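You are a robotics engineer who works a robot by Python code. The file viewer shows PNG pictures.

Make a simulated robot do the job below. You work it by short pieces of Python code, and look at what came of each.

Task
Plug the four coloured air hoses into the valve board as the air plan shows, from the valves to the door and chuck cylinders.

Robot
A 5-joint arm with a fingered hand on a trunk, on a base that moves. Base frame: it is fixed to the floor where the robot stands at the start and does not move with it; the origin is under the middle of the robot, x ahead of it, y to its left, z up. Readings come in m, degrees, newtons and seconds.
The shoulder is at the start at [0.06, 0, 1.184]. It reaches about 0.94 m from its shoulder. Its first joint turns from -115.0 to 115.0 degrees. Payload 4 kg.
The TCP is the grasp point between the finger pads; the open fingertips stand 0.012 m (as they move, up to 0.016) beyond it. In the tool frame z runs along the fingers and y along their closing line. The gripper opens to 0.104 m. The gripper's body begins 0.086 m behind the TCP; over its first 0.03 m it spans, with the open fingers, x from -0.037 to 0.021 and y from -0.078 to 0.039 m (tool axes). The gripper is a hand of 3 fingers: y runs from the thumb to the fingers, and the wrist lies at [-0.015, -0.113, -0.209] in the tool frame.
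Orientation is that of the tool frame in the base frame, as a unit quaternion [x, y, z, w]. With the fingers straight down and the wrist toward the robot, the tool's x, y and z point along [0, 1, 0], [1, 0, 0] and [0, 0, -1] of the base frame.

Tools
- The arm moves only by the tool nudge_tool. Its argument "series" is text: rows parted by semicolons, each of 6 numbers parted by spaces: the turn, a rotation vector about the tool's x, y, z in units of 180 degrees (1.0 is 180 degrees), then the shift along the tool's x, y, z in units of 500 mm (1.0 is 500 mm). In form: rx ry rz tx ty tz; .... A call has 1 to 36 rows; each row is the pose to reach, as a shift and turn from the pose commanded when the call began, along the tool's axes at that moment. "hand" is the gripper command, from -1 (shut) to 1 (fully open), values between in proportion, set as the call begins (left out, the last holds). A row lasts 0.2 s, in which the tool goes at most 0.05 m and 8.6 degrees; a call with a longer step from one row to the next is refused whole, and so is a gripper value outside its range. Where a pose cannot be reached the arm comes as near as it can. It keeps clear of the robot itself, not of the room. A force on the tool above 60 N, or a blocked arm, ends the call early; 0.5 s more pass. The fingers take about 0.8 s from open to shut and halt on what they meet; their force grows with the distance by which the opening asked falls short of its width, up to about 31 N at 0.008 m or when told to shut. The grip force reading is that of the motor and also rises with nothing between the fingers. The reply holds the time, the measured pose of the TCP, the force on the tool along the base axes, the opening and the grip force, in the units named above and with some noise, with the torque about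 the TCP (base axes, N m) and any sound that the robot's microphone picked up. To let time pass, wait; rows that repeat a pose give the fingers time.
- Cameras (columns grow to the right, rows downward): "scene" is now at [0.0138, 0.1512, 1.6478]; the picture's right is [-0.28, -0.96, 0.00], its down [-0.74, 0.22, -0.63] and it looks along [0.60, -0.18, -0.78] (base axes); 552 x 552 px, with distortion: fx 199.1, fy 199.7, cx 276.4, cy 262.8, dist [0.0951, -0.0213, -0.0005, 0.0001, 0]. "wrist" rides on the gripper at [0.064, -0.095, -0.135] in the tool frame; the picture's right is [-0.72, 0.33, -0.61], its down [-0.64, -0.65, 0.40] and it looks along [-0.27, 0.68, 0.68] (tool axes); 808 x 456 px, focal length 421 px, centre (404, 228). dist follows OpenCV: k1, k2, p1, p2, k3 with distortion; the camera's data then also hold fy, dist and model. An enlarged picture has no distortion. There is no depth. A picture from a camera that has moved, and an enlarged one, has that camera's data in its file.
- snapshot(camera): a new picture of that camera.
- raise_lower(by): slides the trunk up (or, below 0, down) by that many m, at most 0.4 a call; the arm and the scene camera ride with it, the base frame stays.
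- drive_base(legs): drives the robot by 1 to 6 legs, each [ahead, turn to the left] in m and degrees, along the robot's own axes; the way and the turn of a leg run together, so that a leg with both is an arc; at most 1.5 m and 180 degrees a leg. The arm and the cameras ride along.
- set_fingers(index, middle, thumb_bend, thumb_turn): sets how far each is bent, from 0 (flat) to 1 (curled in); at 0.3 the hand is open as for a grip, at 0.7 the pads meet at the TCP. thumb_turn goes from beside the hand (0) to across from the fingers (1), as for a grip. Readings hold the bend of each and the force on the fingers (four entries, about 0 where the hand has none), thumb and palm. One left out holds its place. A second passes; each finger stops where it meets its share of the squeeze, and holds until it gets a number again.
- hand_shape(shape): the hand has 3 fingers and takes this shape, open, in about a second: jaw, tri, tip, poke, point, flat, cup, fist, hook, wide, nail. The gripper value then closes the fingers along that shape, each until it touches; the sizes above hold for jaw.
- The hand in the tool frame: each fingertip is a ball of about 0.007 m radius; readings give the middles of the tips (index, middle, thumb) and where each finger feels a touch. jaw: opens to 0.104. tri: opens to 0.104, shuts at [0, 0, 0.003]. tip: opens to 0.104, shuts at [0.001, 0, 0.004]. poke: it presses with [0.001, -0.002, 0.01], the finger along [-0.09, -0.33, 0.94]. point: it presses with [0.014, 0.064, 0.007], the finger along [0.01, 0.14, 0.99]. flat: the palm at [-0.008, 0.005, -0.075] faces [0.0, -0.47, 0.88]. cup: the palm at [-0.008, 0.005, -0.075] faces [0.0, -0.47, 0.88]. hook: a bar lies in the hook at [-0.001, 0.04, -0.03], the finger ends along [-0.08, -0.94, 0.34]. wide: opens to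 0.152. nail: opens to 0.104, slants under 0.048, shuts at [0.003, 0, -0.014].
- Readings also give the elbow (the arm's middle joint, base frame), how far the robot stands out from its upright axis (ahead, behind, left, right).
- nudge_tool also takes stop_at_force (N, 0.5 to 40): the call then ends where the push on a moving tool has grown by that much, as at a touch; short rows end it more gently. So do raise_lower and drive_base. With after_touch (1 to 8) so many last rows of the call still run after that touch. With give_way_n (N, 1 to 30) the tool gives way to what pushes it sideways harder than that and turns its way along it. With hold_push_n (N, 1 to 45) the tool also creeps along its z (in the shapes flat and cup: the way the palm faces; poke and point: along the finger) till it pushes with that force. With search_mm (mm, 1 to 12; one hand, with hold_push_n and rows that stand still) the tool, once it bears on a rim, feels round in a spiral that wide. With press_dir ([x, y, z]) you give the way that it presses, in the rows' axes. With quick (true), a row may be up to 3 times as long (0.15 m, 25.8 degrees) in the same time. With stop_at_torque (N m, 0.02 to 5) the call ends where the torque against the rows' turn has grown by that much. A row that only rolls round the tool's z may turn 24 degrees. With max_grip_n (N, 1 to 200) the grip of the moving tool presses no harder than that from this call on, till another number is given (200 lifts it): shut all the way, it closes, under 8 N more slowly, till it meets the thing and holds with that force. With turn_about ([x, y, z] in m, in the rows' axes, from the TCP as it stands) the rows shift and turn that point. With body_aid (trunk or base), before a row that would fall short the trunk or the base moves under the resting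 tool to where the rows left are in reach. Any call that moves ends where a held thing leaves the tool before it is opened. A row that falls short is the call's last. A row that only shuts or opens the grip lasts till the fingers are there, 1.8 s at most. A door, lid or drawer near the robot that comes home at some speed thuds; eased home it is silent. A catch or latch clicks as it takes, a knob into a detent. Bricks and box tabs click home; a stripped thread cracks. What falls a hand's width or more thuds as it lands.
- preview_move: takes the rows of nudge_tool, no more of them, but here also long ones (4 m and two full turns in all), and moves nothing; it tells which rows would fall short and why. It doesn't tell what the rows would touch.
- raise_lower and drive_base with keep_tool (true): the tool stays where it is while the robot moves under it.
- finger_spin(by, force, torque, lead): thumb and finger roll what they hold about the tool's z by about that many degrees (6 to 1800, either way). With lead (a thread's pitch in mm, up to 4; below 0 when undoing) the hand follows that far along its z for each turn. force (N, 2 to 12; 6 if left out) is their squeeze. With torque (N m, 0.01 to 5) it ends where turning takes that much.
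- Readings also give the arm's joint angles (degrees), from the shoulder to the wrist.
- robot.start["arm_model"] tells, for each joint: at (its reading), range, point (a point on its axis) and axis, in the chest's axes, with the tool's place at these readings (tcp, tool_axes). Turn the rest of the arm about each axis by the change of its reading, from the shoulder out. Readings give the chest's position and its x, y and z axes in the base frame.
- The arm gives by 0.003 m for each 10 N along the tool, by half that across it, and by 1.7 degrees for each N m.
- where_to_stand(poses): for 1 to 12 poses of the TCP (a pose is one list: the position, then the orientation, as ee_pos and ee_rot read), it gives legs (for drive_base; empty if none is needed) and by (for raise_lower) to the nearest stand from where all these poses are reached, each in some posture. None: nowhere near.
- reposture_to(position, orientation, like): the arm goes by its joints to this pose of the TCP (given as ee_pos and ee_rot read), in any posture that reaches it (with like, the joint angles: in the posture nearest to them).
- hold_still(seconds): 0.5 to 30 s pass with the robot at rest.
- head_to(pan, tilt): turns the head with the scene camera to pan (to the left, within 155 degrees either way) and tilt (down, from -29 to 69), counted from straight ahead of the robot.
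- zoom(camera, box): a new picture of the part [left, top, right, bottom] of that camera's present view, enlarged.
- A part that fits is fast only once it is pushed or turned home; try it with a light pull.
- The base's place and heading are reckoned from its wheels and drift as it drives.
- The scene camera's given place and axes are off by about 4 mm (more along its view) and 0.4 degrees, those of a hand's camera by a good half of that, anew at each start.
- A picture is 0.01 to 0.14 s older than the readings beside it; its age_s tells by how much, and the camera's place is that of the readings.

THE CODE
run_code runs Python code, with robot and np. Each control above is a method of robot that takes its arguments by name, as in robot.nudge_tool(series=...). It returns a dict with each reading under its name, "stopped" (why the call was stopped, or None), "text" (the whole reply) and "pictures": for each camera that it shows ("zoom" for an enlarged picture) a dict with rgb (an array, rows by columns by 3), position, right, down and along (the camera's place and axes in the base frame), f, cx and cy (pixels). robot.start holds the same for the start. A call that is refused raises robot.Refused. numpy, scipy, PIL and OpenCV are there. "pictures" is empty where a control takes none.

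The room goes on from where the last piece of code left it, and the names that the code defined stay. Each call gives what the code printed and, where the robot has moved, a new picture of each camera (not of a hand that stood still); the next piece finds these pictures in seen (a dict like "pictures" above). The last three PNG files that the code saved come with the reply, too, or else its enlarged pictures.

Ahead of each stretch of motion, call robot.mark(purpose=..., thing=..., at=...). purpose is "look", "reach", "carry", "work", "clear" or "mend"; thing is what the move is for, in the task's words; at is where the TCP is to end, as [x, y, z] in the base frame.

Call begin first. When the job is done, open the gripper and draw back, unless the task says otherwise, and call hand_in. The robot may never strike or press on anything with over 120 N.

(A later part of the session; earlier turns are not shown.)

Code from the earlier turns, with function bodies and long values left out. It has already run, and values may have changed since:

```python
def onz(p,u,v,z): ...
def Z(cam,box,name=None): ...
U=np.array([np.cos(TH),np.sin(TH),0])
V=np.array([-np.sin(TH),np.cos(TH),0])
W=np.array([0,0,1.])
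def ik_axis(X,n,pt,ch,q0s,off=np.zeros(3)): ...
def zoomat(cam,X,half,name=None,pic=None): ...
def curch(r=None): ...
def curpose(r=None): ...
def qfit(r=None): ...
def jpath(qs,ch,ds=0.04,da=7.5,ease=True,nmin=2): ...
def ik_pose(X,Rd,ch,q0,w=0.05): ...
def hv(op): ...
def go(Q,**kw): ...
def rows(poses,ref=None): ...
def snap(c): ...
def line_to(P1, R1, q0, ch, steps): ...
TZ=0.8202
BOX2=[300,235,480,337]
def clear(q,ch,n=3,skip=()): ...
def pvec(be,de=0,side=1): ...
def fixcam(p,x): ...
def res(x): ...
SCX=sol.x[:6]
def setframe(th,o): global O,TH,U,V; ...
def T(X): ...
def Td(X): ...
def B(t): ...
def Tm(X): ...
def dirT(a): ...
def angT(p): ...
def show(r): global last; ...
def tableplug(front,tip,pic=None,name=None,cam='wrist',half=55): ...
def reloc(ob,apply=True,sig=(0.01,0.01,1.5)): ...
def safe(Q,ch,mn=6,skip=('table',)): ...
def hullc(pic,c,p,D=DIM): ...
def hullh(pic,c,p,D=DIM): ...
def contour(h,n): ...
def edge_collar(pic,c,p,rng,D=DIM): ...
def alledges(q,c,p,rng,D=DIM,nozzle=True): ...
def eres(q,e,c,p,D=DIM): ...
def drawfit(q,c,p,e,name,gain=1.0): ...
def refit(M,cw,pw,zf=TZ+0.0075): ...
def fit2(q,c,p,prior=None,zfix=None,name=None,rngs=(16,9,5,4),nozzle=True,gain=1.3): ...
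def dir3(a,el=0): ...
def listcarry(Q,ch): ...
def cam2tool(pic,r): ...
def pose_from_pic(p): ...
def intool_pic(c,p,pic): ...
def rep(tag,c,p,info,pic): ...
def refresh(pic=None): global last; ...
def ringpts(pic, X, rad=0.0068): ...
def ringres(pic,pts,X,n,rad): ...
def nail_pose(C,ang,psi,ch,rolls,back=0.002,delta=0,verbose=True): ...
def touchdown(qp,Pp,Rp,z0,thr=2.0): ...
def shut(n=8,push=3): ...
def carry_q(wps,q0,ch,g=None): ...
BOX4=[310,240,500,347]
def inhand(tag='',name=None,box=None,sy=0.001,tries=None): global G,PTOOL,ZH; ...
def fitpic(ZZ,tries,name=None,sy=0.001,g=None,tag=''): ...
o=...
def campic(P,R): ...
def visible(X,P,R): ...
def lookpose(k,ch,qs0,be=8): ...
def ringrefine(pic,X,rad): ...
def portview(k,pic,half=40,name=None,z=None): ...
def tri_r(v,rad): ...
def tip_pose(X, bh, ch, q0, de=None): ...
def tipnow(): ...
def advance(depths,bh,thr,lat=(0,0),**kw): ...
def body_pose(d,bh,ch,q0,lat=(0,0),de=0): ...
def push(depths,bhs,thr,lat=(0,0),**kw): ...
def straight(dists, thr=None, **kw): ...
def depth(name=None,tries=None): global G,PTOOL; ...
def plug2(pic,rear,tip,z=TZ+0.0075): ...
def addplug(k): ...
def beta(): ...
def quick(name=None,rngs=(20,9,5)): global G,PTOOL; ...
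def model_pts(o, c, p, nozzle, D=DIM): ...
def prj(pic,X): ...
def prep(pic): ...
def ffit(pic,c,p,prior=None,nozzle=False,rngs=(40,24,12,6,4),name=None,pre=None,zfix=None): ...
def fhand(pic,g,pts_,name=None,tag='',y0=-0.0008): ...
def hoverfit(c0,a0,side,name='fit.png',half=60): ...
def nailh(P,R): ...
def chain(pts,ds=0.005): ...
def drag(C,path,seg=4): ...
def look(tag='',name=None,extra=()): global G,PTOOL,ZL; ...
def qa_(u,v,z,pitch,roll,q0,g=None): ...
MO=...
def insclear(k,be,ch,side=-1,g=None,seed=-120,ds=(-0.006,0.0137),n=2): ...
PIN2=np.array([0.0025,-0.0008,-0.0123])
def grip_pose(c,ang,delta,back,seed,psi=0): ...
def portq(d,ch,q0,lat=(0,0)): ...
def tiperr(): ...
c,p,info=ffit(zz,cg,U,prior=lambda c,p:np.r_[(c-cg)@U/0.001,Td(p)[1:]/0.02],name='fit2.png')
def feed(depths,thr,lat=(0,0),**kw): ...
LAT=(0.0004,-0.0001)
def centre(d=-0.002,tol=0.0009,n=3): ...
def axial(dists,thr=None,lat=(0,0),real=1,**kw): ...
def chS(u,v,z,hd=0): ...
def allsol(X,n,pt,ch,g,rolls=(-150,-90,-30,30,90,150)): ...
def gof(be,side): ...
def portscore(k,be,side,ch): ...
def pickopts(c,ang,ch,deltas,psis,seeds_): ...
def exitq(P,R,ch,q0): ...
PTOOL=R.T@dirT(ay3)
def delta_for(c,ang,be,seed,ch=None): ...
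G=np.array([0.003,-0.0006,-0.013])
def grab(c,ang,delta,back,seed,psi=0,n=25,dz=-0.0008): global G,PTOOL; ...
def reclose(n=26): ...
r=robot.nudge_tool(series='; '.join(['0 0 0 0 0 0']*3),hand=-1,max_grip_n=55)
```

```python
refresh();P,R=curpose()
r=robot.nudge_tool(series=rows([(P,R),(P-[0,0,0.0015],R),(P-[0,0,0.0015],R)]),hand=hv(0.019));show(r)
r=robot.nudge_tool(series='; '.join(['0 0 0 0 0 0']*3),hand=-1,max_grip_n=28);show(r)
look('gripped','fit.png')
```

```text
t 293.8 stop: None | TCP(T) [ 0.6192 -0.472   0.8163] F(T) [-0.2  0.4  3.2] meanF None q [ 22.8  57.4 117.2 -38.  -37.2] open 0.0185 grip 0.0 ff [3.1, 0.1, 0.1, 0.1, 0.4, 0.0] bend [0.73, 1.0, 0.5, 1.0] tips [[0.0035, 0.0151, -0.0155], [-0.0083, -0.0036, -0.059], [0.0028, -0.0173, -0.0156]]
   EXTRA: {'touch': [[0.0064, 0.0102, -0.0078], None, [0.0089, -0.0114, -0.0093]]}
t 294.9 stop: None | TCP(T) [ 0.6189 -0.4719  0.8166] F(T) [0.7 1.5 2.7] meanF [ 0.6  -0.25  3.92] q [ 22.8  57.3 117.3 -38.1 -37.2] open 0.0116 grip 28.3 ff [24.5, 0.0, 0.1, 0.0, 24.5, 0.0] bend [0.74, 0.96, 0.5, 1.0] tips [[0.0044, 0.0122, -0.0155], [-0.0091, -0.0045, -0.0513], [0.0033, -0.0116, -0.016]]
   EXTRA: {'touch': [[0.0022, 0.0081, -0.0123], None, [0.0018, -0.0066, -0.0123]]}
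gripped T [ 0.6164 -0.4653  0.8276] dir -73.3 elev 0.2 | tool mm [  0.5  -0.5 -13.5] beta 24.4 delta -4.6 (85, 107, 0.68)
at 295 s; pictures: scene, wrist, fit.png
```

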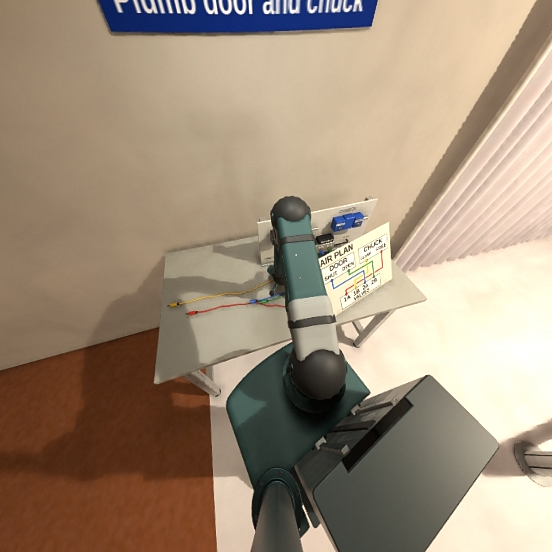

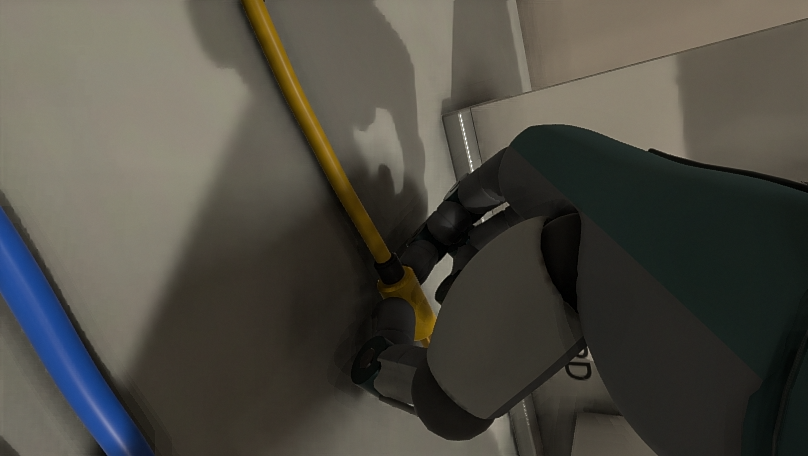

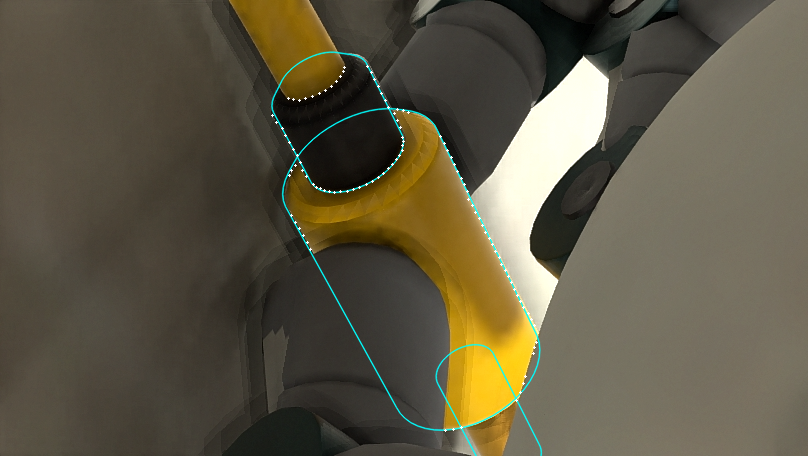

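```python
MOUTH=MO['1B'];ch=curch();q0=qfit();P,R=curpose()
robot.mark(purpose='carry',thing='yellow hose to valve port 1B',at=(MOUTH-0.03*U).tolist())
r=go(line_to(P,R,q0,ch,[P+[0,0,z] for z in (0.004,0.012,0.022)]));info=look('lifted')
if r['grasp_force']>20 and info[0]>60:
    q0=qfit()
    qs=carry_q([(0.618,-0.51,0.875,-58,4,PTOOL),(0.618,-0.58,0.887,-36,5,PTOOL),(0.626,-0.64,0.888,-12,2,PTOOL)],q0,ch)
    qe=portq(-0.006,ch,qs[-1],LAT)
    Q=jpath(qs+[qe],ch,ds=0.025,da=6.5);listcarry(Q[::3],ch)
    if safe(Q,ch,8):
        r=go(np.vstack([Q,Q[-1:]]));look('at port','fit.png');e=tiperr()
```

```text
t 296.2 stop: None | TCP(T) [ 0.6184 -0.4731  0.8364] F(T) [-0.1  0.6 -1.1] meanF None q [ 22.9  53.7 119.4 -36.4 -37.3] open 0.0096 grip 12.5 ff [10.4, 0.0, 0.1, 0.0, 10.1, 0.1] bend [0.74, 1.0, 0.5, 1.0] tips [[0.0045, 0.0104, -0.0141], [-0.0091, -0.0022, -0.0593], [0.0025, -0.0128, -0.0151]]
   EXTRA: {'touch': [[0.0033, 0.0067, -0.013], None, [0.0038, -0.0083, -0.0133]]}
lifted T [ 0.6148 -0.4674  0.8481] dir -71.0 elev 1.6 | tool mm [  0.5  -0.6 -12.5] beta 23.0 delta -2.2 (83, 109, 0.62)
at 296 s; pictures: scene, wrist, 445_zoom.png
```

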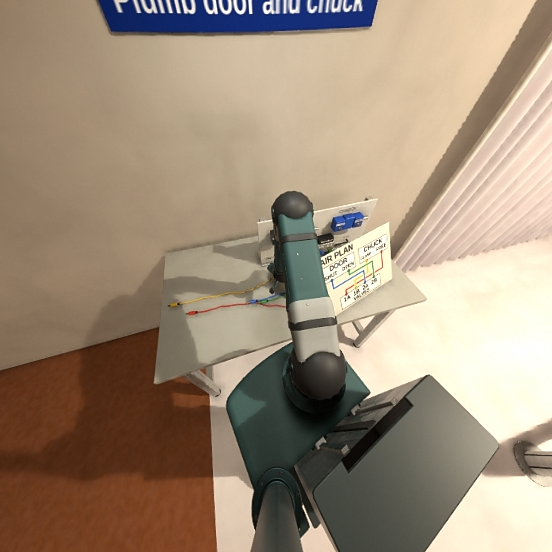

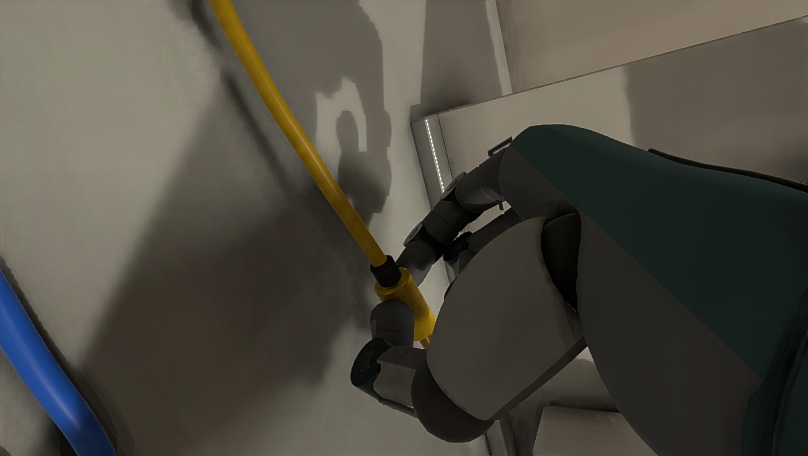

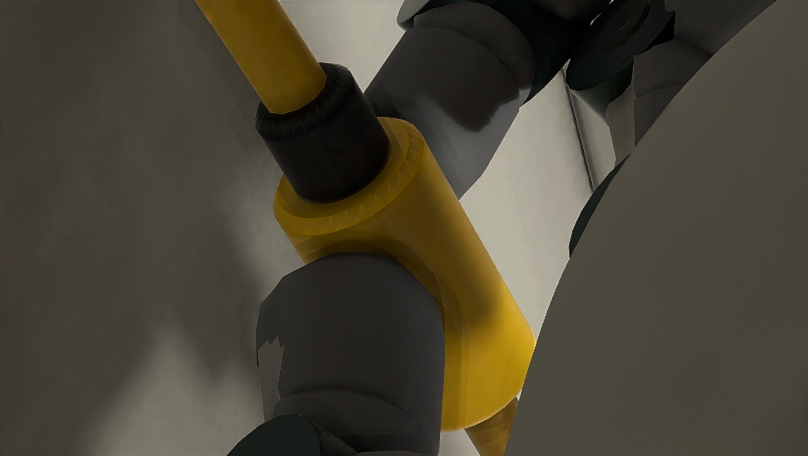

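```python
info=look('check');g1=G.copy()
if G[2]<-0.0113 and info[0]>60:
    ch=curch();q0=qfit()
    qs=carry_q([(0.618,-0.51,0.875,-58,4,PTOOL),(0.618,-0.58,0.887,-36,5,PTOOL),(0.626,-0.64,0.888,-12,2,PTOOL)],q0,ch)
    qe=portq(-0.006,ch,qs[-1],LAT)
    Q=jpath(qs+[qe],ch,ds=0.025,da=6.5)
    if safe(Q,ch,8):
        r=go(np.vstack([Q,Q[-1:]]),hand=-1,max_grip_n=40);info=look('at port',extra=[(15,-2),(30,-2)]);e=tiperr()
        if info[0]>60 and not r['stopped'] and centre():
            robot.mark(purpose='work',thing='yellow hose into valve port 1B',at=(curpose()[0]+0.016*U).tolist())
            r=axial(np.arange(0.0015,0.0091,0.0015),3);look('fed','fit.png');e=tiperr()
```

```text
check T [ 0.6148 -0.4674  0.8481] dir -70.9 elev 1.6 | tool mm [  0.5  -0.6 -12.5] beta 23.0 delta -2.2 (82, 109, 0.6)
rows 15 least clearance (24, 'fingers', 'plug2A') at row 14
t 299.5 stop: None | TCP(T) [ 0.6439 -0.6865  0.8791] F(T) [-0.4 -0.6  0.4] meanF None q [  40.5   54.    94.3   12.7 -132.3] open 0.0099 grip 13.8 ff [10.9, 0.0, 0.0, 0.0, 11.3, 0.0] bend [0.74, 1.0, 0.5, 1.0] tips [[0.0045, 0.0104, -0.0141], [-0.0091, -0.0022, -0.0593], [0.0025, -0.0128, -0.0151]]
   EXTRA: {'touch': [[0.0029, 0.0073, -0.0131], None, [0.0026, -0.0082, -0.0132]]}
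at port T [ 0.6387 -0.6776  0.8864] dir 0.1 elev 2.8 | tool mm [  0.6  -0.7 -11.8] beta 21.1 delta -3.8 (87, 110, 0.6)
tip - mouth (mm) [-5.4  0.8  1.8]
t 300.5 stop: None | TCP(T) [ 0.6482 -0.6847  0.877 ] F(T) [0.4 0.6 0. ] meanF None q [  40.3   55.3   90.5   18.7 -132.1] open 0.0099 grip 14.0 ff [11.4, 0.1, 0.1, 0.1, 11.2, 0.0] bend [0.74, 1.0, 0.5, 1.0] tips [[0.0045, 0.0104, -0.0141], [-0.0091, -0.0022, -0.0593], [0.0025, -0.0128, -0.0151]]
   EXTRA: {'touch': [[0.0027, 0.0068, -0.0129], None, [0.0025, -0.0078, -0.0115]]}
centre T [ 0.6423 -0.6773  0.8858] dir 1.4 elev 1.9 | tool mm [  0.7  -0.7 -11.7] beta 18.6 delta -4.4 (84, 111, 0.72)
tip - mouth (mm) [-1.8  1.8  0.8]
t 301.3 stop: None | TCP(T) [ 0.6463 -0.6848  0.8775] F(T) [-0.5  0.3 -0.4] meanF None q [  40.4   55.8   88.6   22.1 -131.1] open 0.0099 grip 13.8 ff [10.8, 0.0, 0.1, 0.0, 11.3, 0.0] bend [0.74, 1.0, 0.5, 1.0] tips [[0.0045, 0.0104, -0.0141], [-0.0091, -0.0022, -0.0593], [0.0025, -0.0128, -0.0151]]
   EXTRA: {'touch': [[0.0032, 0.0058, -0.0126], None, [0.0017, -0.0082, -0.0123]]}
centre T [ 0.6415 -0.6789  0.8861] dir 2.0 elev 1.5 | tool mm [  0.6  -0.5 -11.4] beta 16.5 delta -4.3 (87, 112, 0.52)
tip - mouth (mm) [-2.6  0.5  0.9]
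t 302.2 stop: None | TCP(T) [ 0.6463 -0.6845  0.8772] F(T) [ 0.9  0.6 -1.1] meanF None q [  40.3   56.7   86.    26.  -128.8] open 0.0095 grip 14.0 ff [11.2, 0.0, 0.0, 0.0, 10.9, 0.1] bend [0.74, 1.0, 0.5, 1.0] tips [[0.0045, 0.0104, -0.0141], [-0.0091, -0.0022, -0.0593], [0.0025, -0.0128, -0.0151]]
   EXTRA: {'touch': [[0.0028, 0.0064, -0.0134], None, [0.0021, -0.008, -0.0124]]}
centre T [ 0.6431 -0.6781  0.8846] dir 2.2 elev 2.2 | tool mm [  0.6  -0.7 -11.5] beta 13.1 delta -4.1 (91, 113, 0.46)
tip - mouth (mm) [-1.   1.3 -0.2]
at 302 s; pictures: scene, wrist, 451_zoom.png, 453_zoom.png, 455_zoom.png
```

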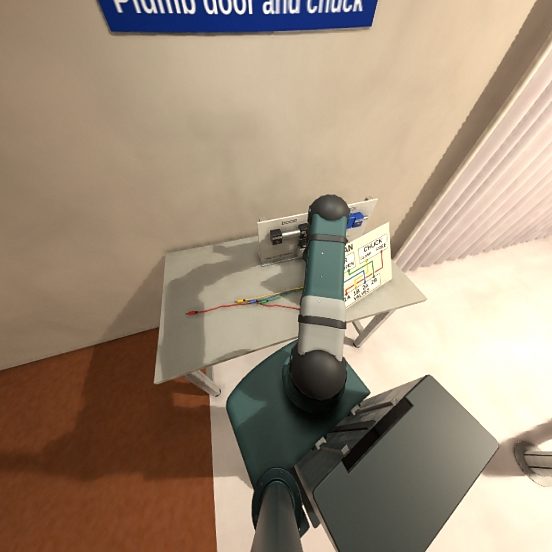

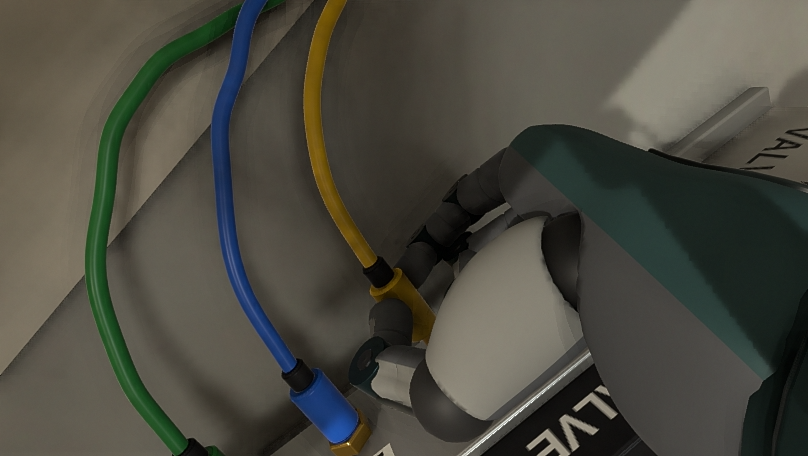

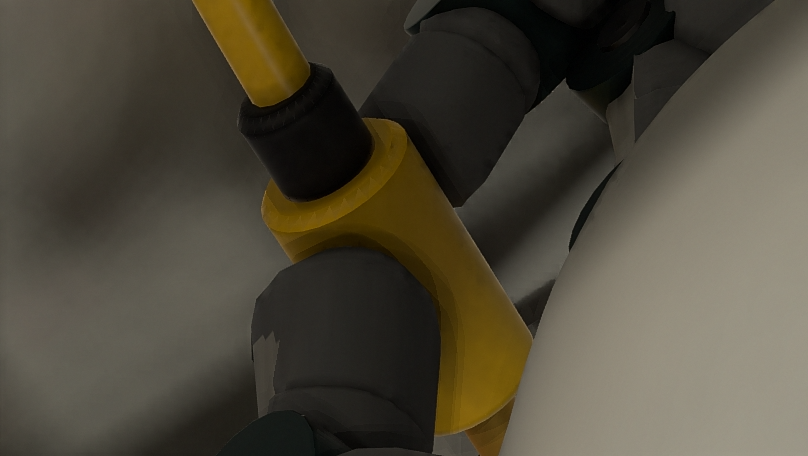

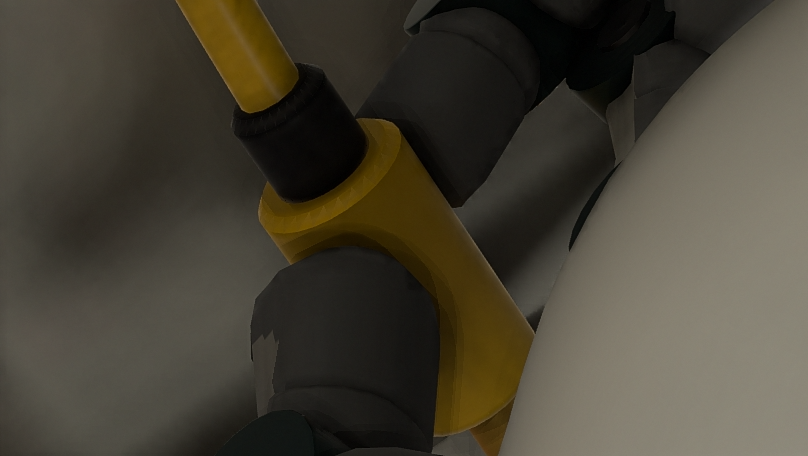

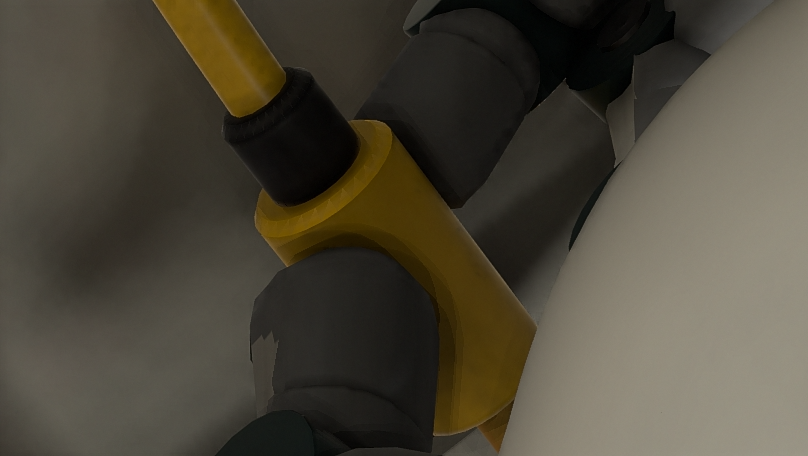

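```python
def tipq(d,bh,ch,q0,pt=None,lat=None):
    lat=LAT if lat is None else lat;pt=PTOOL if pt is None else pt
    return ik_axis(MOUTH+d*U+lat[0]*V+lat[1]*W,U,pvec(bh,np.degrees(np.arcsin(pt[1])),np.sign(pt[0])),ch,[q0],off=G+0.0275*pt)[0]
info=look('now',extra=[(6,-4),(0,-3)]);e=tiperr();b0=beta();ch=curch()
bh=max(b0,13);q=tipq(-0.0025,bh,ch,qfit());print(clear(q,ch,1),clear(tipq(0.004,bh,ch,q),ch,1))
if info[0]>60 and G[2]<-0.0075:
    r=go(np.array([q,q]));info=look('aimed',extra=[(0,-3)]);e=tiperr();b1=beta()
    drift=float(np.clip(b1-b0,-4,1));pt=pvec(max(b1+drift,min(b1,0)),np.degrees(np.arcsin(PTOOL[1])),-1);q=qfit();Q=[]
    for d in (-0.0012,0.0005,0.002,0.0035,0.0045): q=tipq(d,bh,ch,q,pt);Q.append(q)
    if safe(Q,ch,3):
        robot.mark(purpose='work',thing='yellow hose into valve port 1B',at=(curpose()[0]+0.016*U).tolist())
        r=go(np.array(Q),stop_at_force=3);look('fed','fit.png');e=tiperr()
```

```text
now T [ 0.6436 -0.6783  0.8842] dir 7.0 elev 5.9 | tool mm [  0.4  -0.6 -11. ] beta 7.1 delta -3.2 (84, 109, 0.59)
tip - mouth (mm) [-0.9  3.4  1.2]
[(8, 'block', 'OPENport')] [(2, 'ring', 'OPENport')]
t 306.4 stop: None | TCP(T) [ 0.6437 -0.6853  0.877 ] F(T) [ 0.3 -0.4  0.6] meanF None q [  40.4   57.5   83.8   29.5 -125.8] open 0.0093 grip 13.7 ff [10.4, 0.0, 0.0, 0.0, 11.0, 0.0] bend [0.75, 1.0, 0.5, 1.0] tips [[0.0041, 0.0104, -0.0152], [-0.0091, -0.0022, -0.0593], [0.0025, -0.0128, -0.0151]]
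   EXTRA: {'touch': [[0.0031, 0.0056, -0.0126], None, [0.0018, -0.0079, -0.0124]]}
aimed T [ 0.6411 -0.6812  0.8852] dir 5.0 elev 5.7 | tool mm [  0.4  -0.8 -11.1] beta 5.3 delta -3.2 (87, 110, 0.46)
tip - mouth (mm) [-3.3 -0.4  2. ]
rows 5 least clearance (1, 'block', 'OPENport') at row 4
at 307 s; pictures: scene, wrist, 457_zoom.png, 459_zoom.png
```

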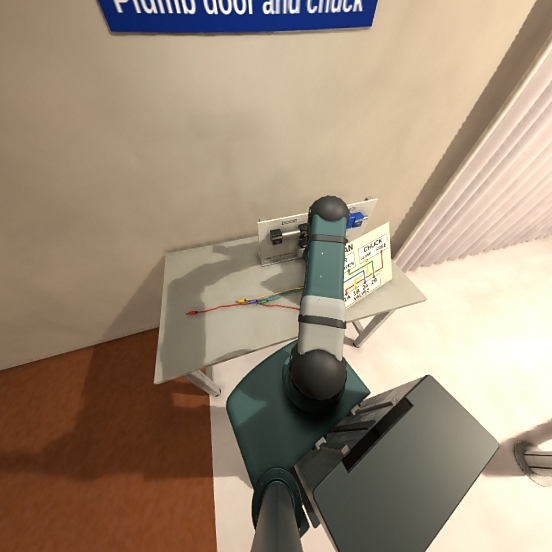

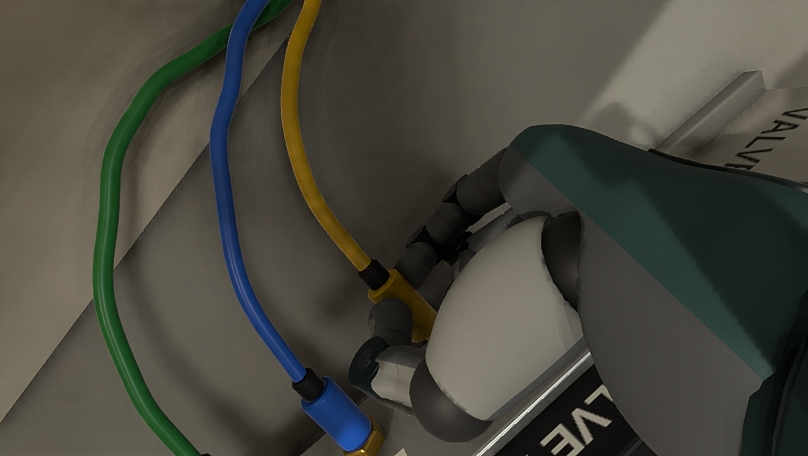

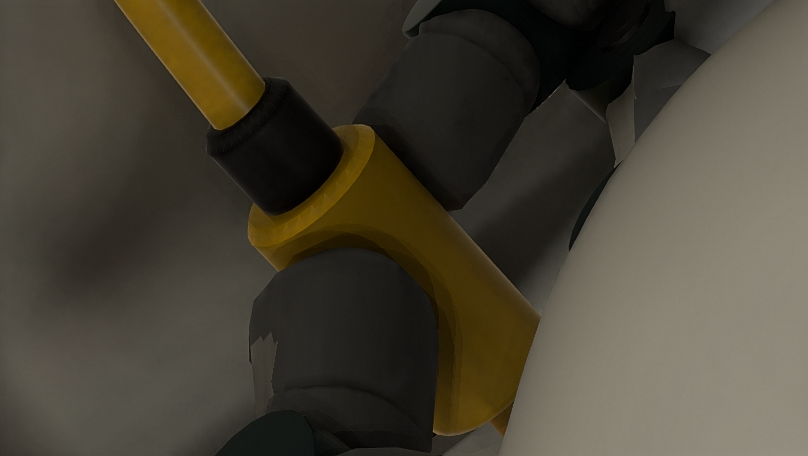

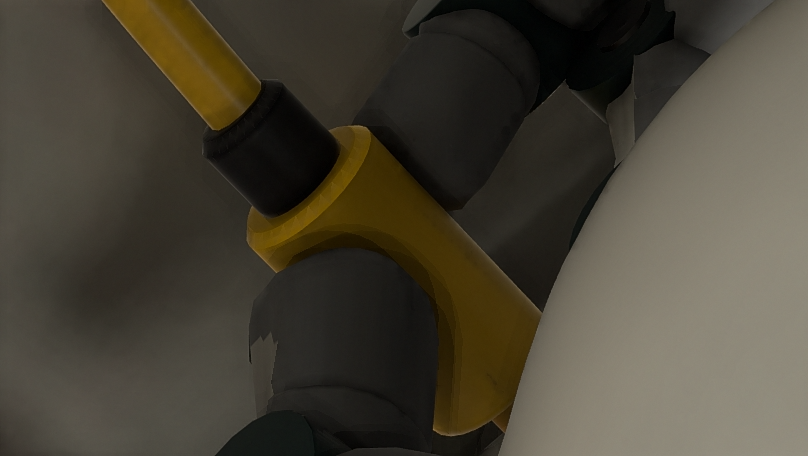

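```python
info=look('now',extra=[(0,-3)]);e=tiperr();ch=curch();bh=14
pt=pvec(beta()-0.5,np.degrees(np.arcsin(PTOOL[1])),-1);q=qfit();Q=[]
for d in (-0.002,-0.0012,0.0003,0.0018,0.003): q=tipq(d,bh,ch,q,pt);Q.append(q)
if info[0]>60 and safe(Q,ch,3):
    robot.mark(purpose='work',thing='yellow hose into valve port 1B',at=(curpose()[0]+0.016*U).tolist())
    r=go(np.array(Q),stop_at_force=3.5);look('fed','fit.png');e=tiperr()
```

```text
now T [ 0.6417 -0.6827  0.8838] dir 5.3 elev 6.0 | tool mm [ 0.4 -1.  -9.3] beta 5.0 delta -3.1 (92, 114, 0.71)
tip - mouth (mm) [-2.7 -1.7  0.7]
rows 5 least clearance (5, 'block', 'OPENport') at row 4
t 311.8 stop: stopped in row 5: the force on the tool changed by as much as was asked; the commanded pose now lies on the row's line, as far along as the tool got | TCP(T) [ 0.6479 -0.684   0.8747] F(T) [-1.3 -0.9  0. ] meanF None q [  40.1   57.6   84.4   27.5 -126.2] open 0.0066 grip 23.4 ff [19.5, 0.1, 0.0, 0.0, 19.6, 0.1] bend [0.74, 1.0, 0.5, 1.0] tips [[0.0035, 0.0097, -0.0131], [-0.0091, -0.0022, -0.0593], [0.0046, -0.0134, -0.0154]]
   EXTRA: {'touch': [[0.0009, 0.0069, -0.0078], None, [0.0018, -0.0085, -0.009]]}
fed T [ 0.6449 -0.6801  0.8794] dir 1.2 elev 4.9 | tool mm [ 1.2 -1.1 -7. ] beta 9.7 delta -5.3 (94, 109, 0.63)
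tip - mouth (mm) [ 0.7 -1.1 -4.1]
at 312 s; pictures: scene, wrist, fit.png
```

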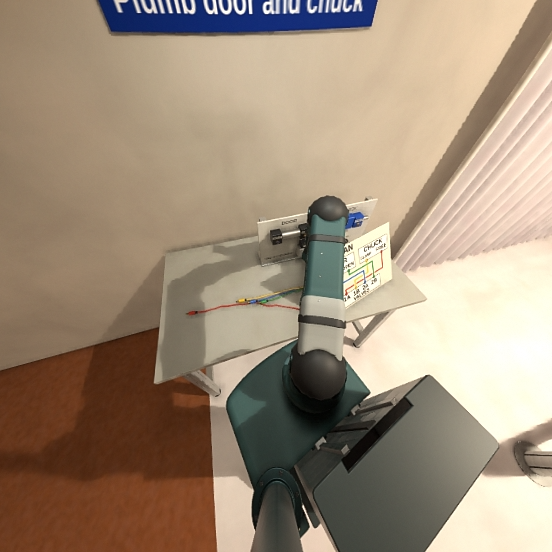

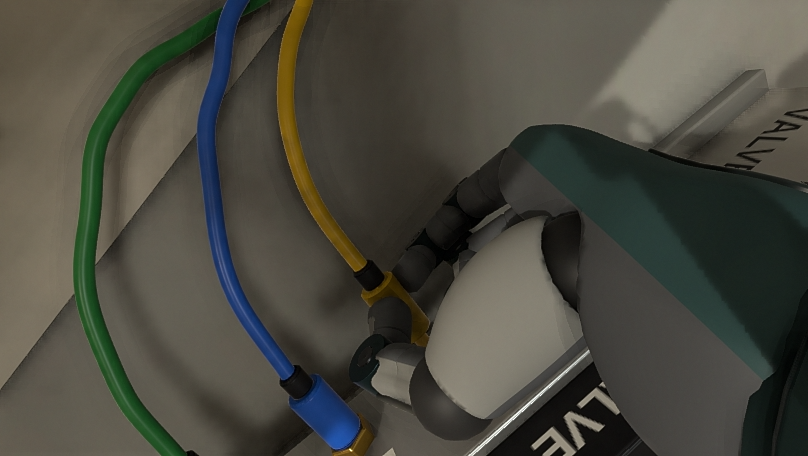

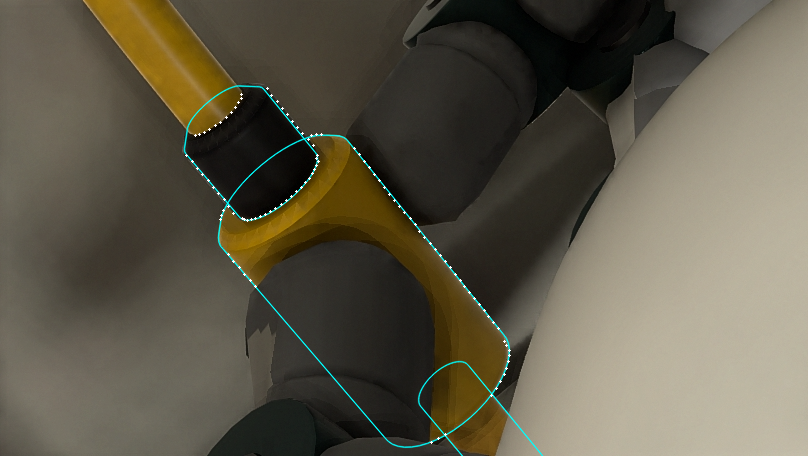

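```python
info=look('now','fit2.png',extra=[(15,-5)]);e=tiperr();ch=curch();bh=14.5
if info[0]>55:
    q=qfit();Q=[];G=G+[0,0,0.0004]
    for d in (-0.0008,-0.0008,0.0006,0.002,0.0034): q=tipq(d,bh,ch,q,lat=(0.0004,0.0005));Q.append(q)
    if safe(Q,ch,2):
        r=go(np.array(Q),stop_at_force=4,max_grip_n=14);look('fed','fit.png');e=tiperr()
```

```text
now T [ 0.6449 -0.6801  0.8794] dir 1.2 elev 4.9 | tool mm [ 1.2 -1.1 -7. ] beta 9.7 delta -5.3 (94, 109, 0.62)
tip - mouth (mm) [ 0.7 -1.1 -4.2]
rows 5 least clearance (3, 'ring', 'OPENport') at row 4
t 313.3 stop: stopped in row 5: the held thing left the tool; the commanded pose is now the measured one | TCP(T) [ 0.6477 -0.6842  0.8805] F(T) [-0.5 -0.8 -0.5] meanF None q [  40.1   57.5   83.1   30.5 -128.3] open 0.0 grip 7.4 ff [0.0, 0.0, 0.0, 0.0, 0.0, 0.0] bend [0.76, 0.93, 0.52, 1.0] tips [[0.0041, 0.0053, -0.0117], [-0.0089, -0.0037, -0.048], [0.0016, -0.0069, -0.0138]]
fed T [ 0.6459 -0.6813  0.8861] dir 3.3 elev 3.2 | tool mm [ 1.2 -1.1 -6.6] beta 9.7 delta -5.3 (0, 2, 9)
tip - mouth (mm) [ 1.7 -1.4  1.7]
at 313 s; pictures: scene, wrist, fit2.png
```

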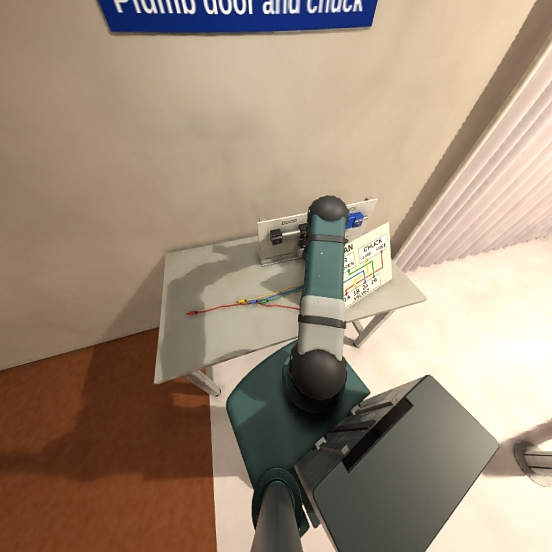

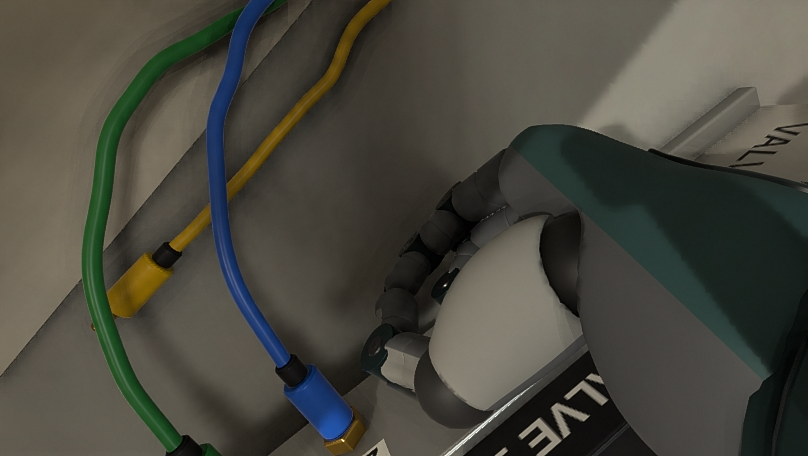

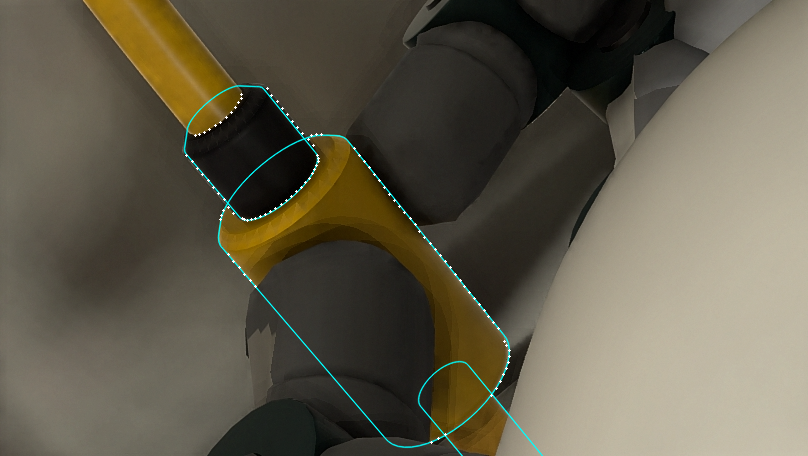

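```python
wp=refresh();c,an,L=plug2(wp,(158,263),(93,329));print('fallen',T(c),an,L)
print([tuple(T(onz(wp,*p,TZ+0.004))[:2].round(3).tolist()) for p in [(180,243),(235,185),(290,120),(335,72),(355,25),(385,2)]])
sp=snap('scene');spf=fixcam(sp,SCX);zb=zoomat('scene',B([0.50,-0.34,0.828]),40,'zb.png',spf)
```

```text
fallen [ 0.589  -0.7678  0.8277] -78.75025571082138 0.04039414510176813
[(0.585, -0.743), (0.577, -0.707), (0.567, -0.669), (0.56, -0.638), (0.547, -0.618), (0.546, -0.6)]
at 313 s; pictures: zb.png
```

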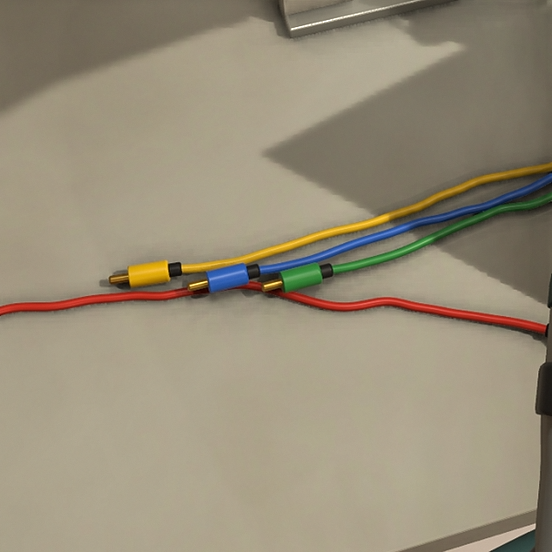

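```python
zbf=fixcam(zb,SCX);cf,af,L=plug2(zbf,(168,270),(109,278));print('yellow free',T(cf),af,L)
print('red',[tuple(T(onz(zbf,*p,TZ+0.003))[:2].round(3).tolist()) for p in [(60,303),(110,298),(150,296),(185,291)]])
refresh();ch=curch();q0=qfit();P,R=curpose()
qp,Pp,Rp=nail_pose(cf,af,0,ch,[10],back=0.0)
qh=ik_pose(Pp+[0,0,0.04],Rp,ch,qp)
G=np.array([0.002,-0.0008,-0.013]);pt=pvec(20,0,-1)
qs=carry_q([(0.628,-0.645,0.90,-12,2,pt),(0.615,-0.58,0.91,-34,6,pt),(0.595,-0.50,0.915,-55,6,pt)],q0,ch)
q3=qa_(0.545,-0.38,0.91,50,-15,qs[-1])
Q=jpath(qs+[q3,qh],ch)
if safe(Q,ch,6):
    robot.mark(purpose='mend',thing='yellow hose (draw it back out from under the green one by its free plug)',at=Pp.tolist())
    r=go(Q,hand=hv(0.024),max_grip_n=25)
    cf2,af2=hoverfit(cf,af,1)
```

```text
yellow free [ 0.5291 -0.2582  0.8277] 82.2765247787263 0.040349597122984235
red [(0.526, -0.196), (0.52, -0.229), (0.514, -0.255), (0.511, -0.279)]
nail q [  0.9  57.  129.1 -46.6  28.1] err 0.0000 beta 17.8 side 1.0 wrist [ 0.407 -0.319  1.008] [(176, 'palm', 'foot'), (181, 'fingers', 'foot'), (187, 'palm', 'bfoot')]
rows 20 least clearance (9, 'ring', 'OPENport') at row 0
t 317.7 stop: None | TCP(T) [ 0.5301 -0.2574  0.8539] F(T) [0.  0.5 0. ] meanF None q [  0.8  49.3 133.5 -43.5  28.2] open 0.0238 grip 0.0 ff [0.0, 0.0, 0.0, 0.0, 0.0, 0.0] bend [0.72, 0.93, 0.5, 1.0] tips [[0.0025, 0.0187, -0.0137], [-0.0091, -0.004, -0.0471], [0.0033, -0.0201, -0.0155]]
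plug [ 0.5323 -0.2581  0.8279] dir 84.1 (74, 86, 0.31)
at 318 s; pictures: scene, wrist, fit.png
```

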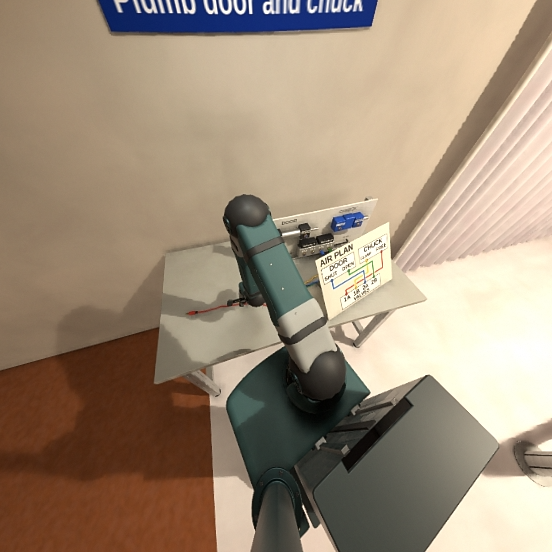

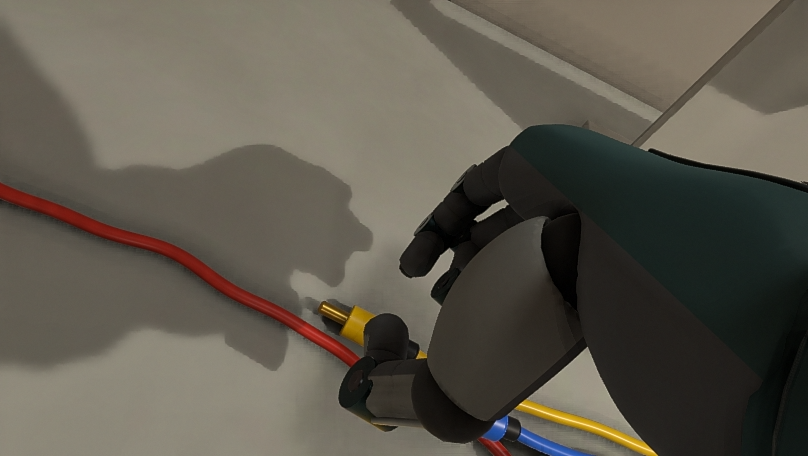

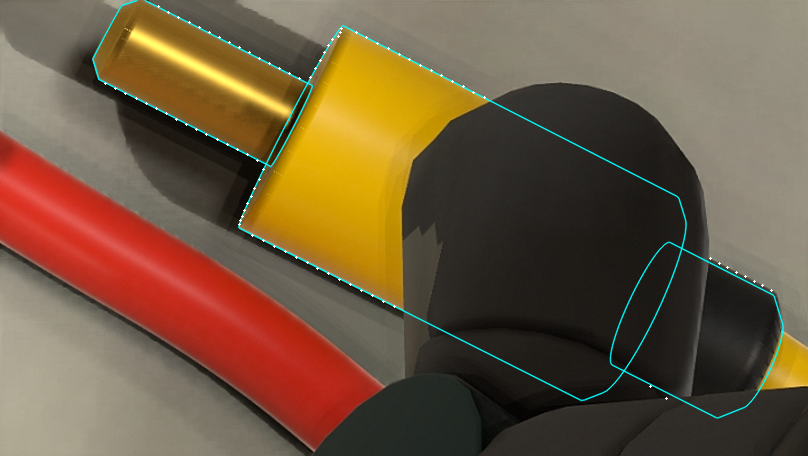

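```python
ch=curch();qp,Pg,Rp=grip_pose(cf2,af2,5,0.0,25);yv=Rp[:,1]*[1,1,0];yv/=np.linalg.norm(yv)
steps=[(0,0.026),(0,0.013),(0,0.0062),(0.006,0.0055),(0.013,0.005),(0.019,0.0045),(0.024,0.003),(0.0215,0.001),(0.020,0),(0.020,0)]
r=go(line_to(Pg,Rp,qp,ch,[Pg+yv*a+[0,0,z] for a,z in steps]))
refresh();P,R=curpose();G=PIN2.copy();PTOOL=R.T@dirT(af2);b=beta();ZL=Z('wrist',BOX2);refresh(ZL);pre=prep(ZL);P,R=curpose()
o=max((ffit(ZL,(P+R@PIN2)*[1,1,0]+[0,0,TZ+0.008]+yv*dy,dirT(af2+da),nozzle=True,zfix=TZ+0.008,pre=pre) for dy in(-0.003,0,0.003) for da in(-12,0,12)),key=lambda o:o[2][0])
c,p,info=ffit(ZL,o[0],o[1],nozzle=True,zfix=TZ+0.008,pre=pre,rngs=(4,),name='fit.png');G,PTOOL=rep('astride',c,p,info,ZL)
```

```text
nail q [  0.6  55.8 127.8 -42.2  19.6] err 0.0000 beta 12.1 side 1.0 wrist [ 0.419 -0.314  1.015] [(175, 'palm', 'foot'), (183, 'fingers', 'foot'), (185, 'palm', 'board')]
Traceback (most recent call last):
  File "code166", line 4, in <module>
    r=go(line_to(Pg,Rp,qp,ch,[Pg+yv*a+[0,0,z] for a,z in steps]))
  File "code21", line 12, in go
    r=robot.nudge_tool(series=rows(ps[i:i+36]),**kw);globals()['last']=r
Refused: row 1 steps farther than a row can; nothing moved
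at 318 s; pictures: scene, wrist
```

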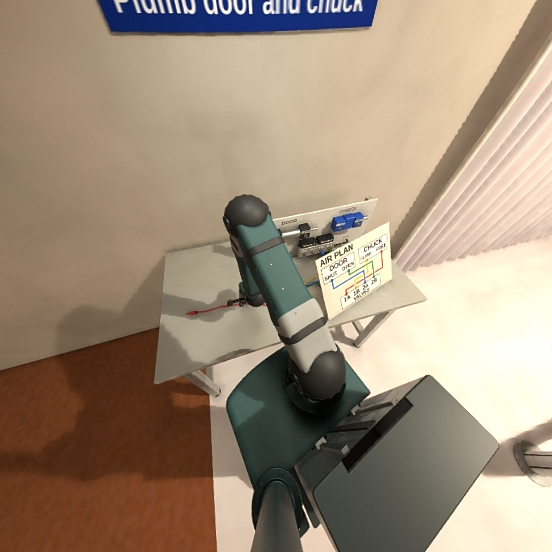

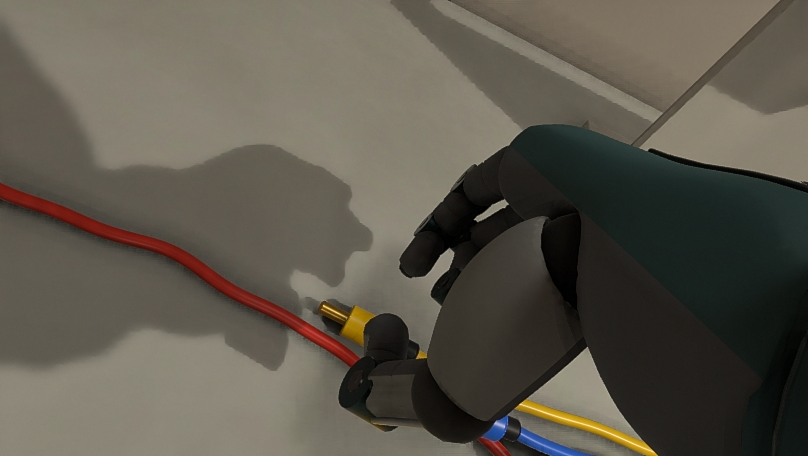

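```python
refresh();ch=curch();qp,Pg,Rp=grip_pose(cf2,af2,0,0.0,25);yv=Rp[:,1]*[1,1,0];yv/=np.linalg.norm(yv)
Q=line_to(Pg,Rp,qp,ch,[Pg+yv*a+[0,0,z] for a,z in steps]);Q=np.r_[jpath([qfit(),Q[1]],ch,ds=0.014,da=5,ease=False),Q[2:]]
r=go(Q)
def astride(a0):
    global G,PTOOL,ZL
    sd=np.sign((curpose()[1].T@dirT(a0))[0]);ZL=Z('wrist',BOX2 if sd>0 else BOX4);refresh(ZL);pre=prep(ZL);P,R=curpose();yv=R[:,1]*[1,1,0]
    o=max((ffit(ZL,(P+R@PIN2)*[1,1,0]+[0,0,TZ+0.008]+yv*dy,dirT(a0+da),nozzle=sd>0,zfix=TZ+0.008,pre=pre) for dy in(-0.003,0,0.003) for da in(-12,0,12)),key=lambda o:o[2][0])
    c,p,info=ffit(ZL,o[0],o[1],nozzle=sd>0,zfix=TZ+0.008,pre=pre,rngs=(4,),name='fit.png');G,PTOOL=rep('astride',c,p,info,ZL)
    print('pinch above axis (mm) %.1f'%(((P+R@PIN2)[2]-TZ-0.0075)*1000))
astride(af2)
```

```text
nail q [  0.9  56.6 128.4 -44.9  25.7] err 0.0000 beta 16.1 side 1.0 wrist [ 0.413 -0.317  1.01 ] [(174, 'palm', 'foot'), (180, 'fingers', 'foot'), (184, 'palm', 'board')]
t 319.9 stop: None | TCP(T) [ 0.553  -0.2588  0.8155] F(T) [-0.1  0.2  0.5] meanF None q [  1.5  56.  125.9 -41.5  25.3] open 0.0238 grip 0.1 ff [0.1, 0.0, 0.0, 0.1, 0.0, 0.0] bend [0.72, 0.93, 0.5, 1.0] tips [[0.0025, 0.0187, -0.0137], [-0.0091, -0.004, -0.0471], [0.0033, -0.0201, -0.0155]]
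astride T [ 0.548  -0.2572  0.8282] dir 79.4 elev 0.2 | tool mm [  2.1  -4.1 -12.1] beta 15.8 delta 4.4 (92, 95, 0.35)
pinch above axis (mm) 0.8
at 320 s; pictures: scene, wrist, fit.png
```

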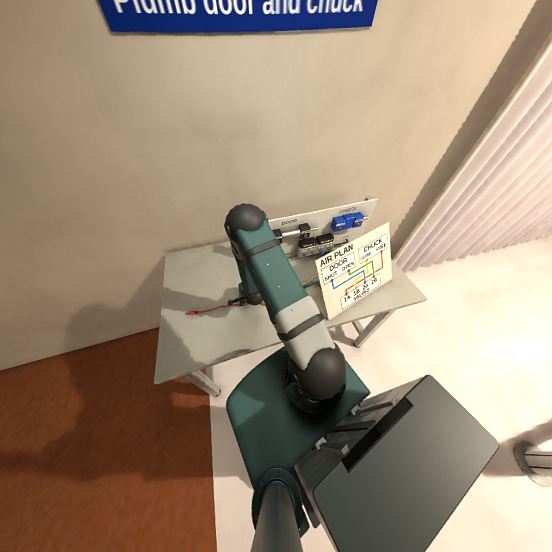

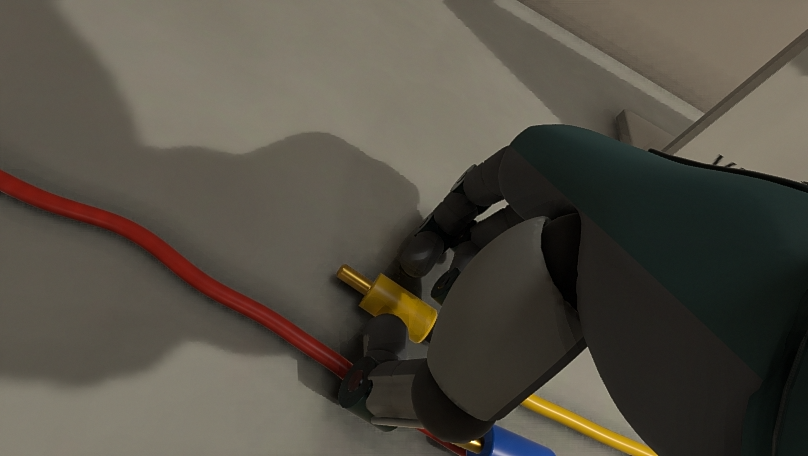

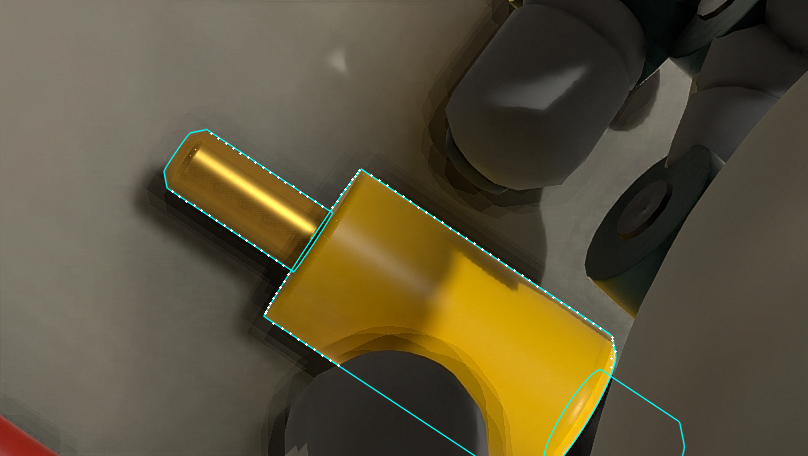

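```python
r=robot.nudge_tool(series='0 0 0 0 0 0; 0 0 0 0 0 0',hand=-1,max_grip_n=25);show(r)
G[1]=-0.002;look('gripped',extra=[(16,0)])
ch=curch();q0=qfit();P,R=curpose()
r=go(line_to(P,R,q0,ch,[P+[0,0,z] for z in (0.004,0.012,0.022)]));info=look('lifted','fit.png')
```

```text
t 321.2 stop: None | TCP(T) [ 0.5529 -0.2589  0.8154] F(T) [-1.1  0.   0.1] meanF [ 0.09 -0.2   0.41] q [  1.5  56.  125.9 -41.5  25.3] open 0.0089 grip 25.5 ff [20.6, 0.0, 0.1, 0.1, 21.4, 0.0] bend [0.75, 0.96, 0.5, 1.0] tips [[0.0025, 0.0102, -0.0143], [-0.0092, -0.004, -0.0507], [0.0038, -0.0128, -0.0162]]
   EXTRA: {'touch': [[0.0027, 0.0055, -0.0094], None, [0.0031, -0.0078, -0.0118]]}
gripped T [ 0.5503 -0.2577  0.8293] dir 82.9 elev 4.7 | tool mm [  2.3  -1.7 -13.3] beta 11.2 delta 0.9 (103, 118, 0.84)
t 322.2 stop: None | TCP(T) [ 0.5526 -0.2583  0.8373] F(T) [ 0.2  0.3 -0.1] meanF None q [  1.5  52.1 127.8 -39.6  25.3] open 0.0071 grip 25.2 ff [21.6, 0.0, 0.1, 0.1, 22.5, 0.0] bend [0.74, 1.0, 0.5, 1.0] tips [[0.0033, 0.0102, -0.0125], [-0.0088, -0.0024, -0.0583], [0.0026, -0.0134, -0.0155]]
   EXTRA: {'touch': [[0.0023, 0.0051, -0.0099], None, [0.0028, -0.0074, -0.012]]}
lifted T [ 0.5512 -0.2577  0.8497] dir 82.7 elev 4.1 | tool mm [  2.3  -1.5 -12.6] beta 11.8 delta 1.0 (98, 118, 0.86)
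at 322 s; pictures: scene, wrist, fit.png
```

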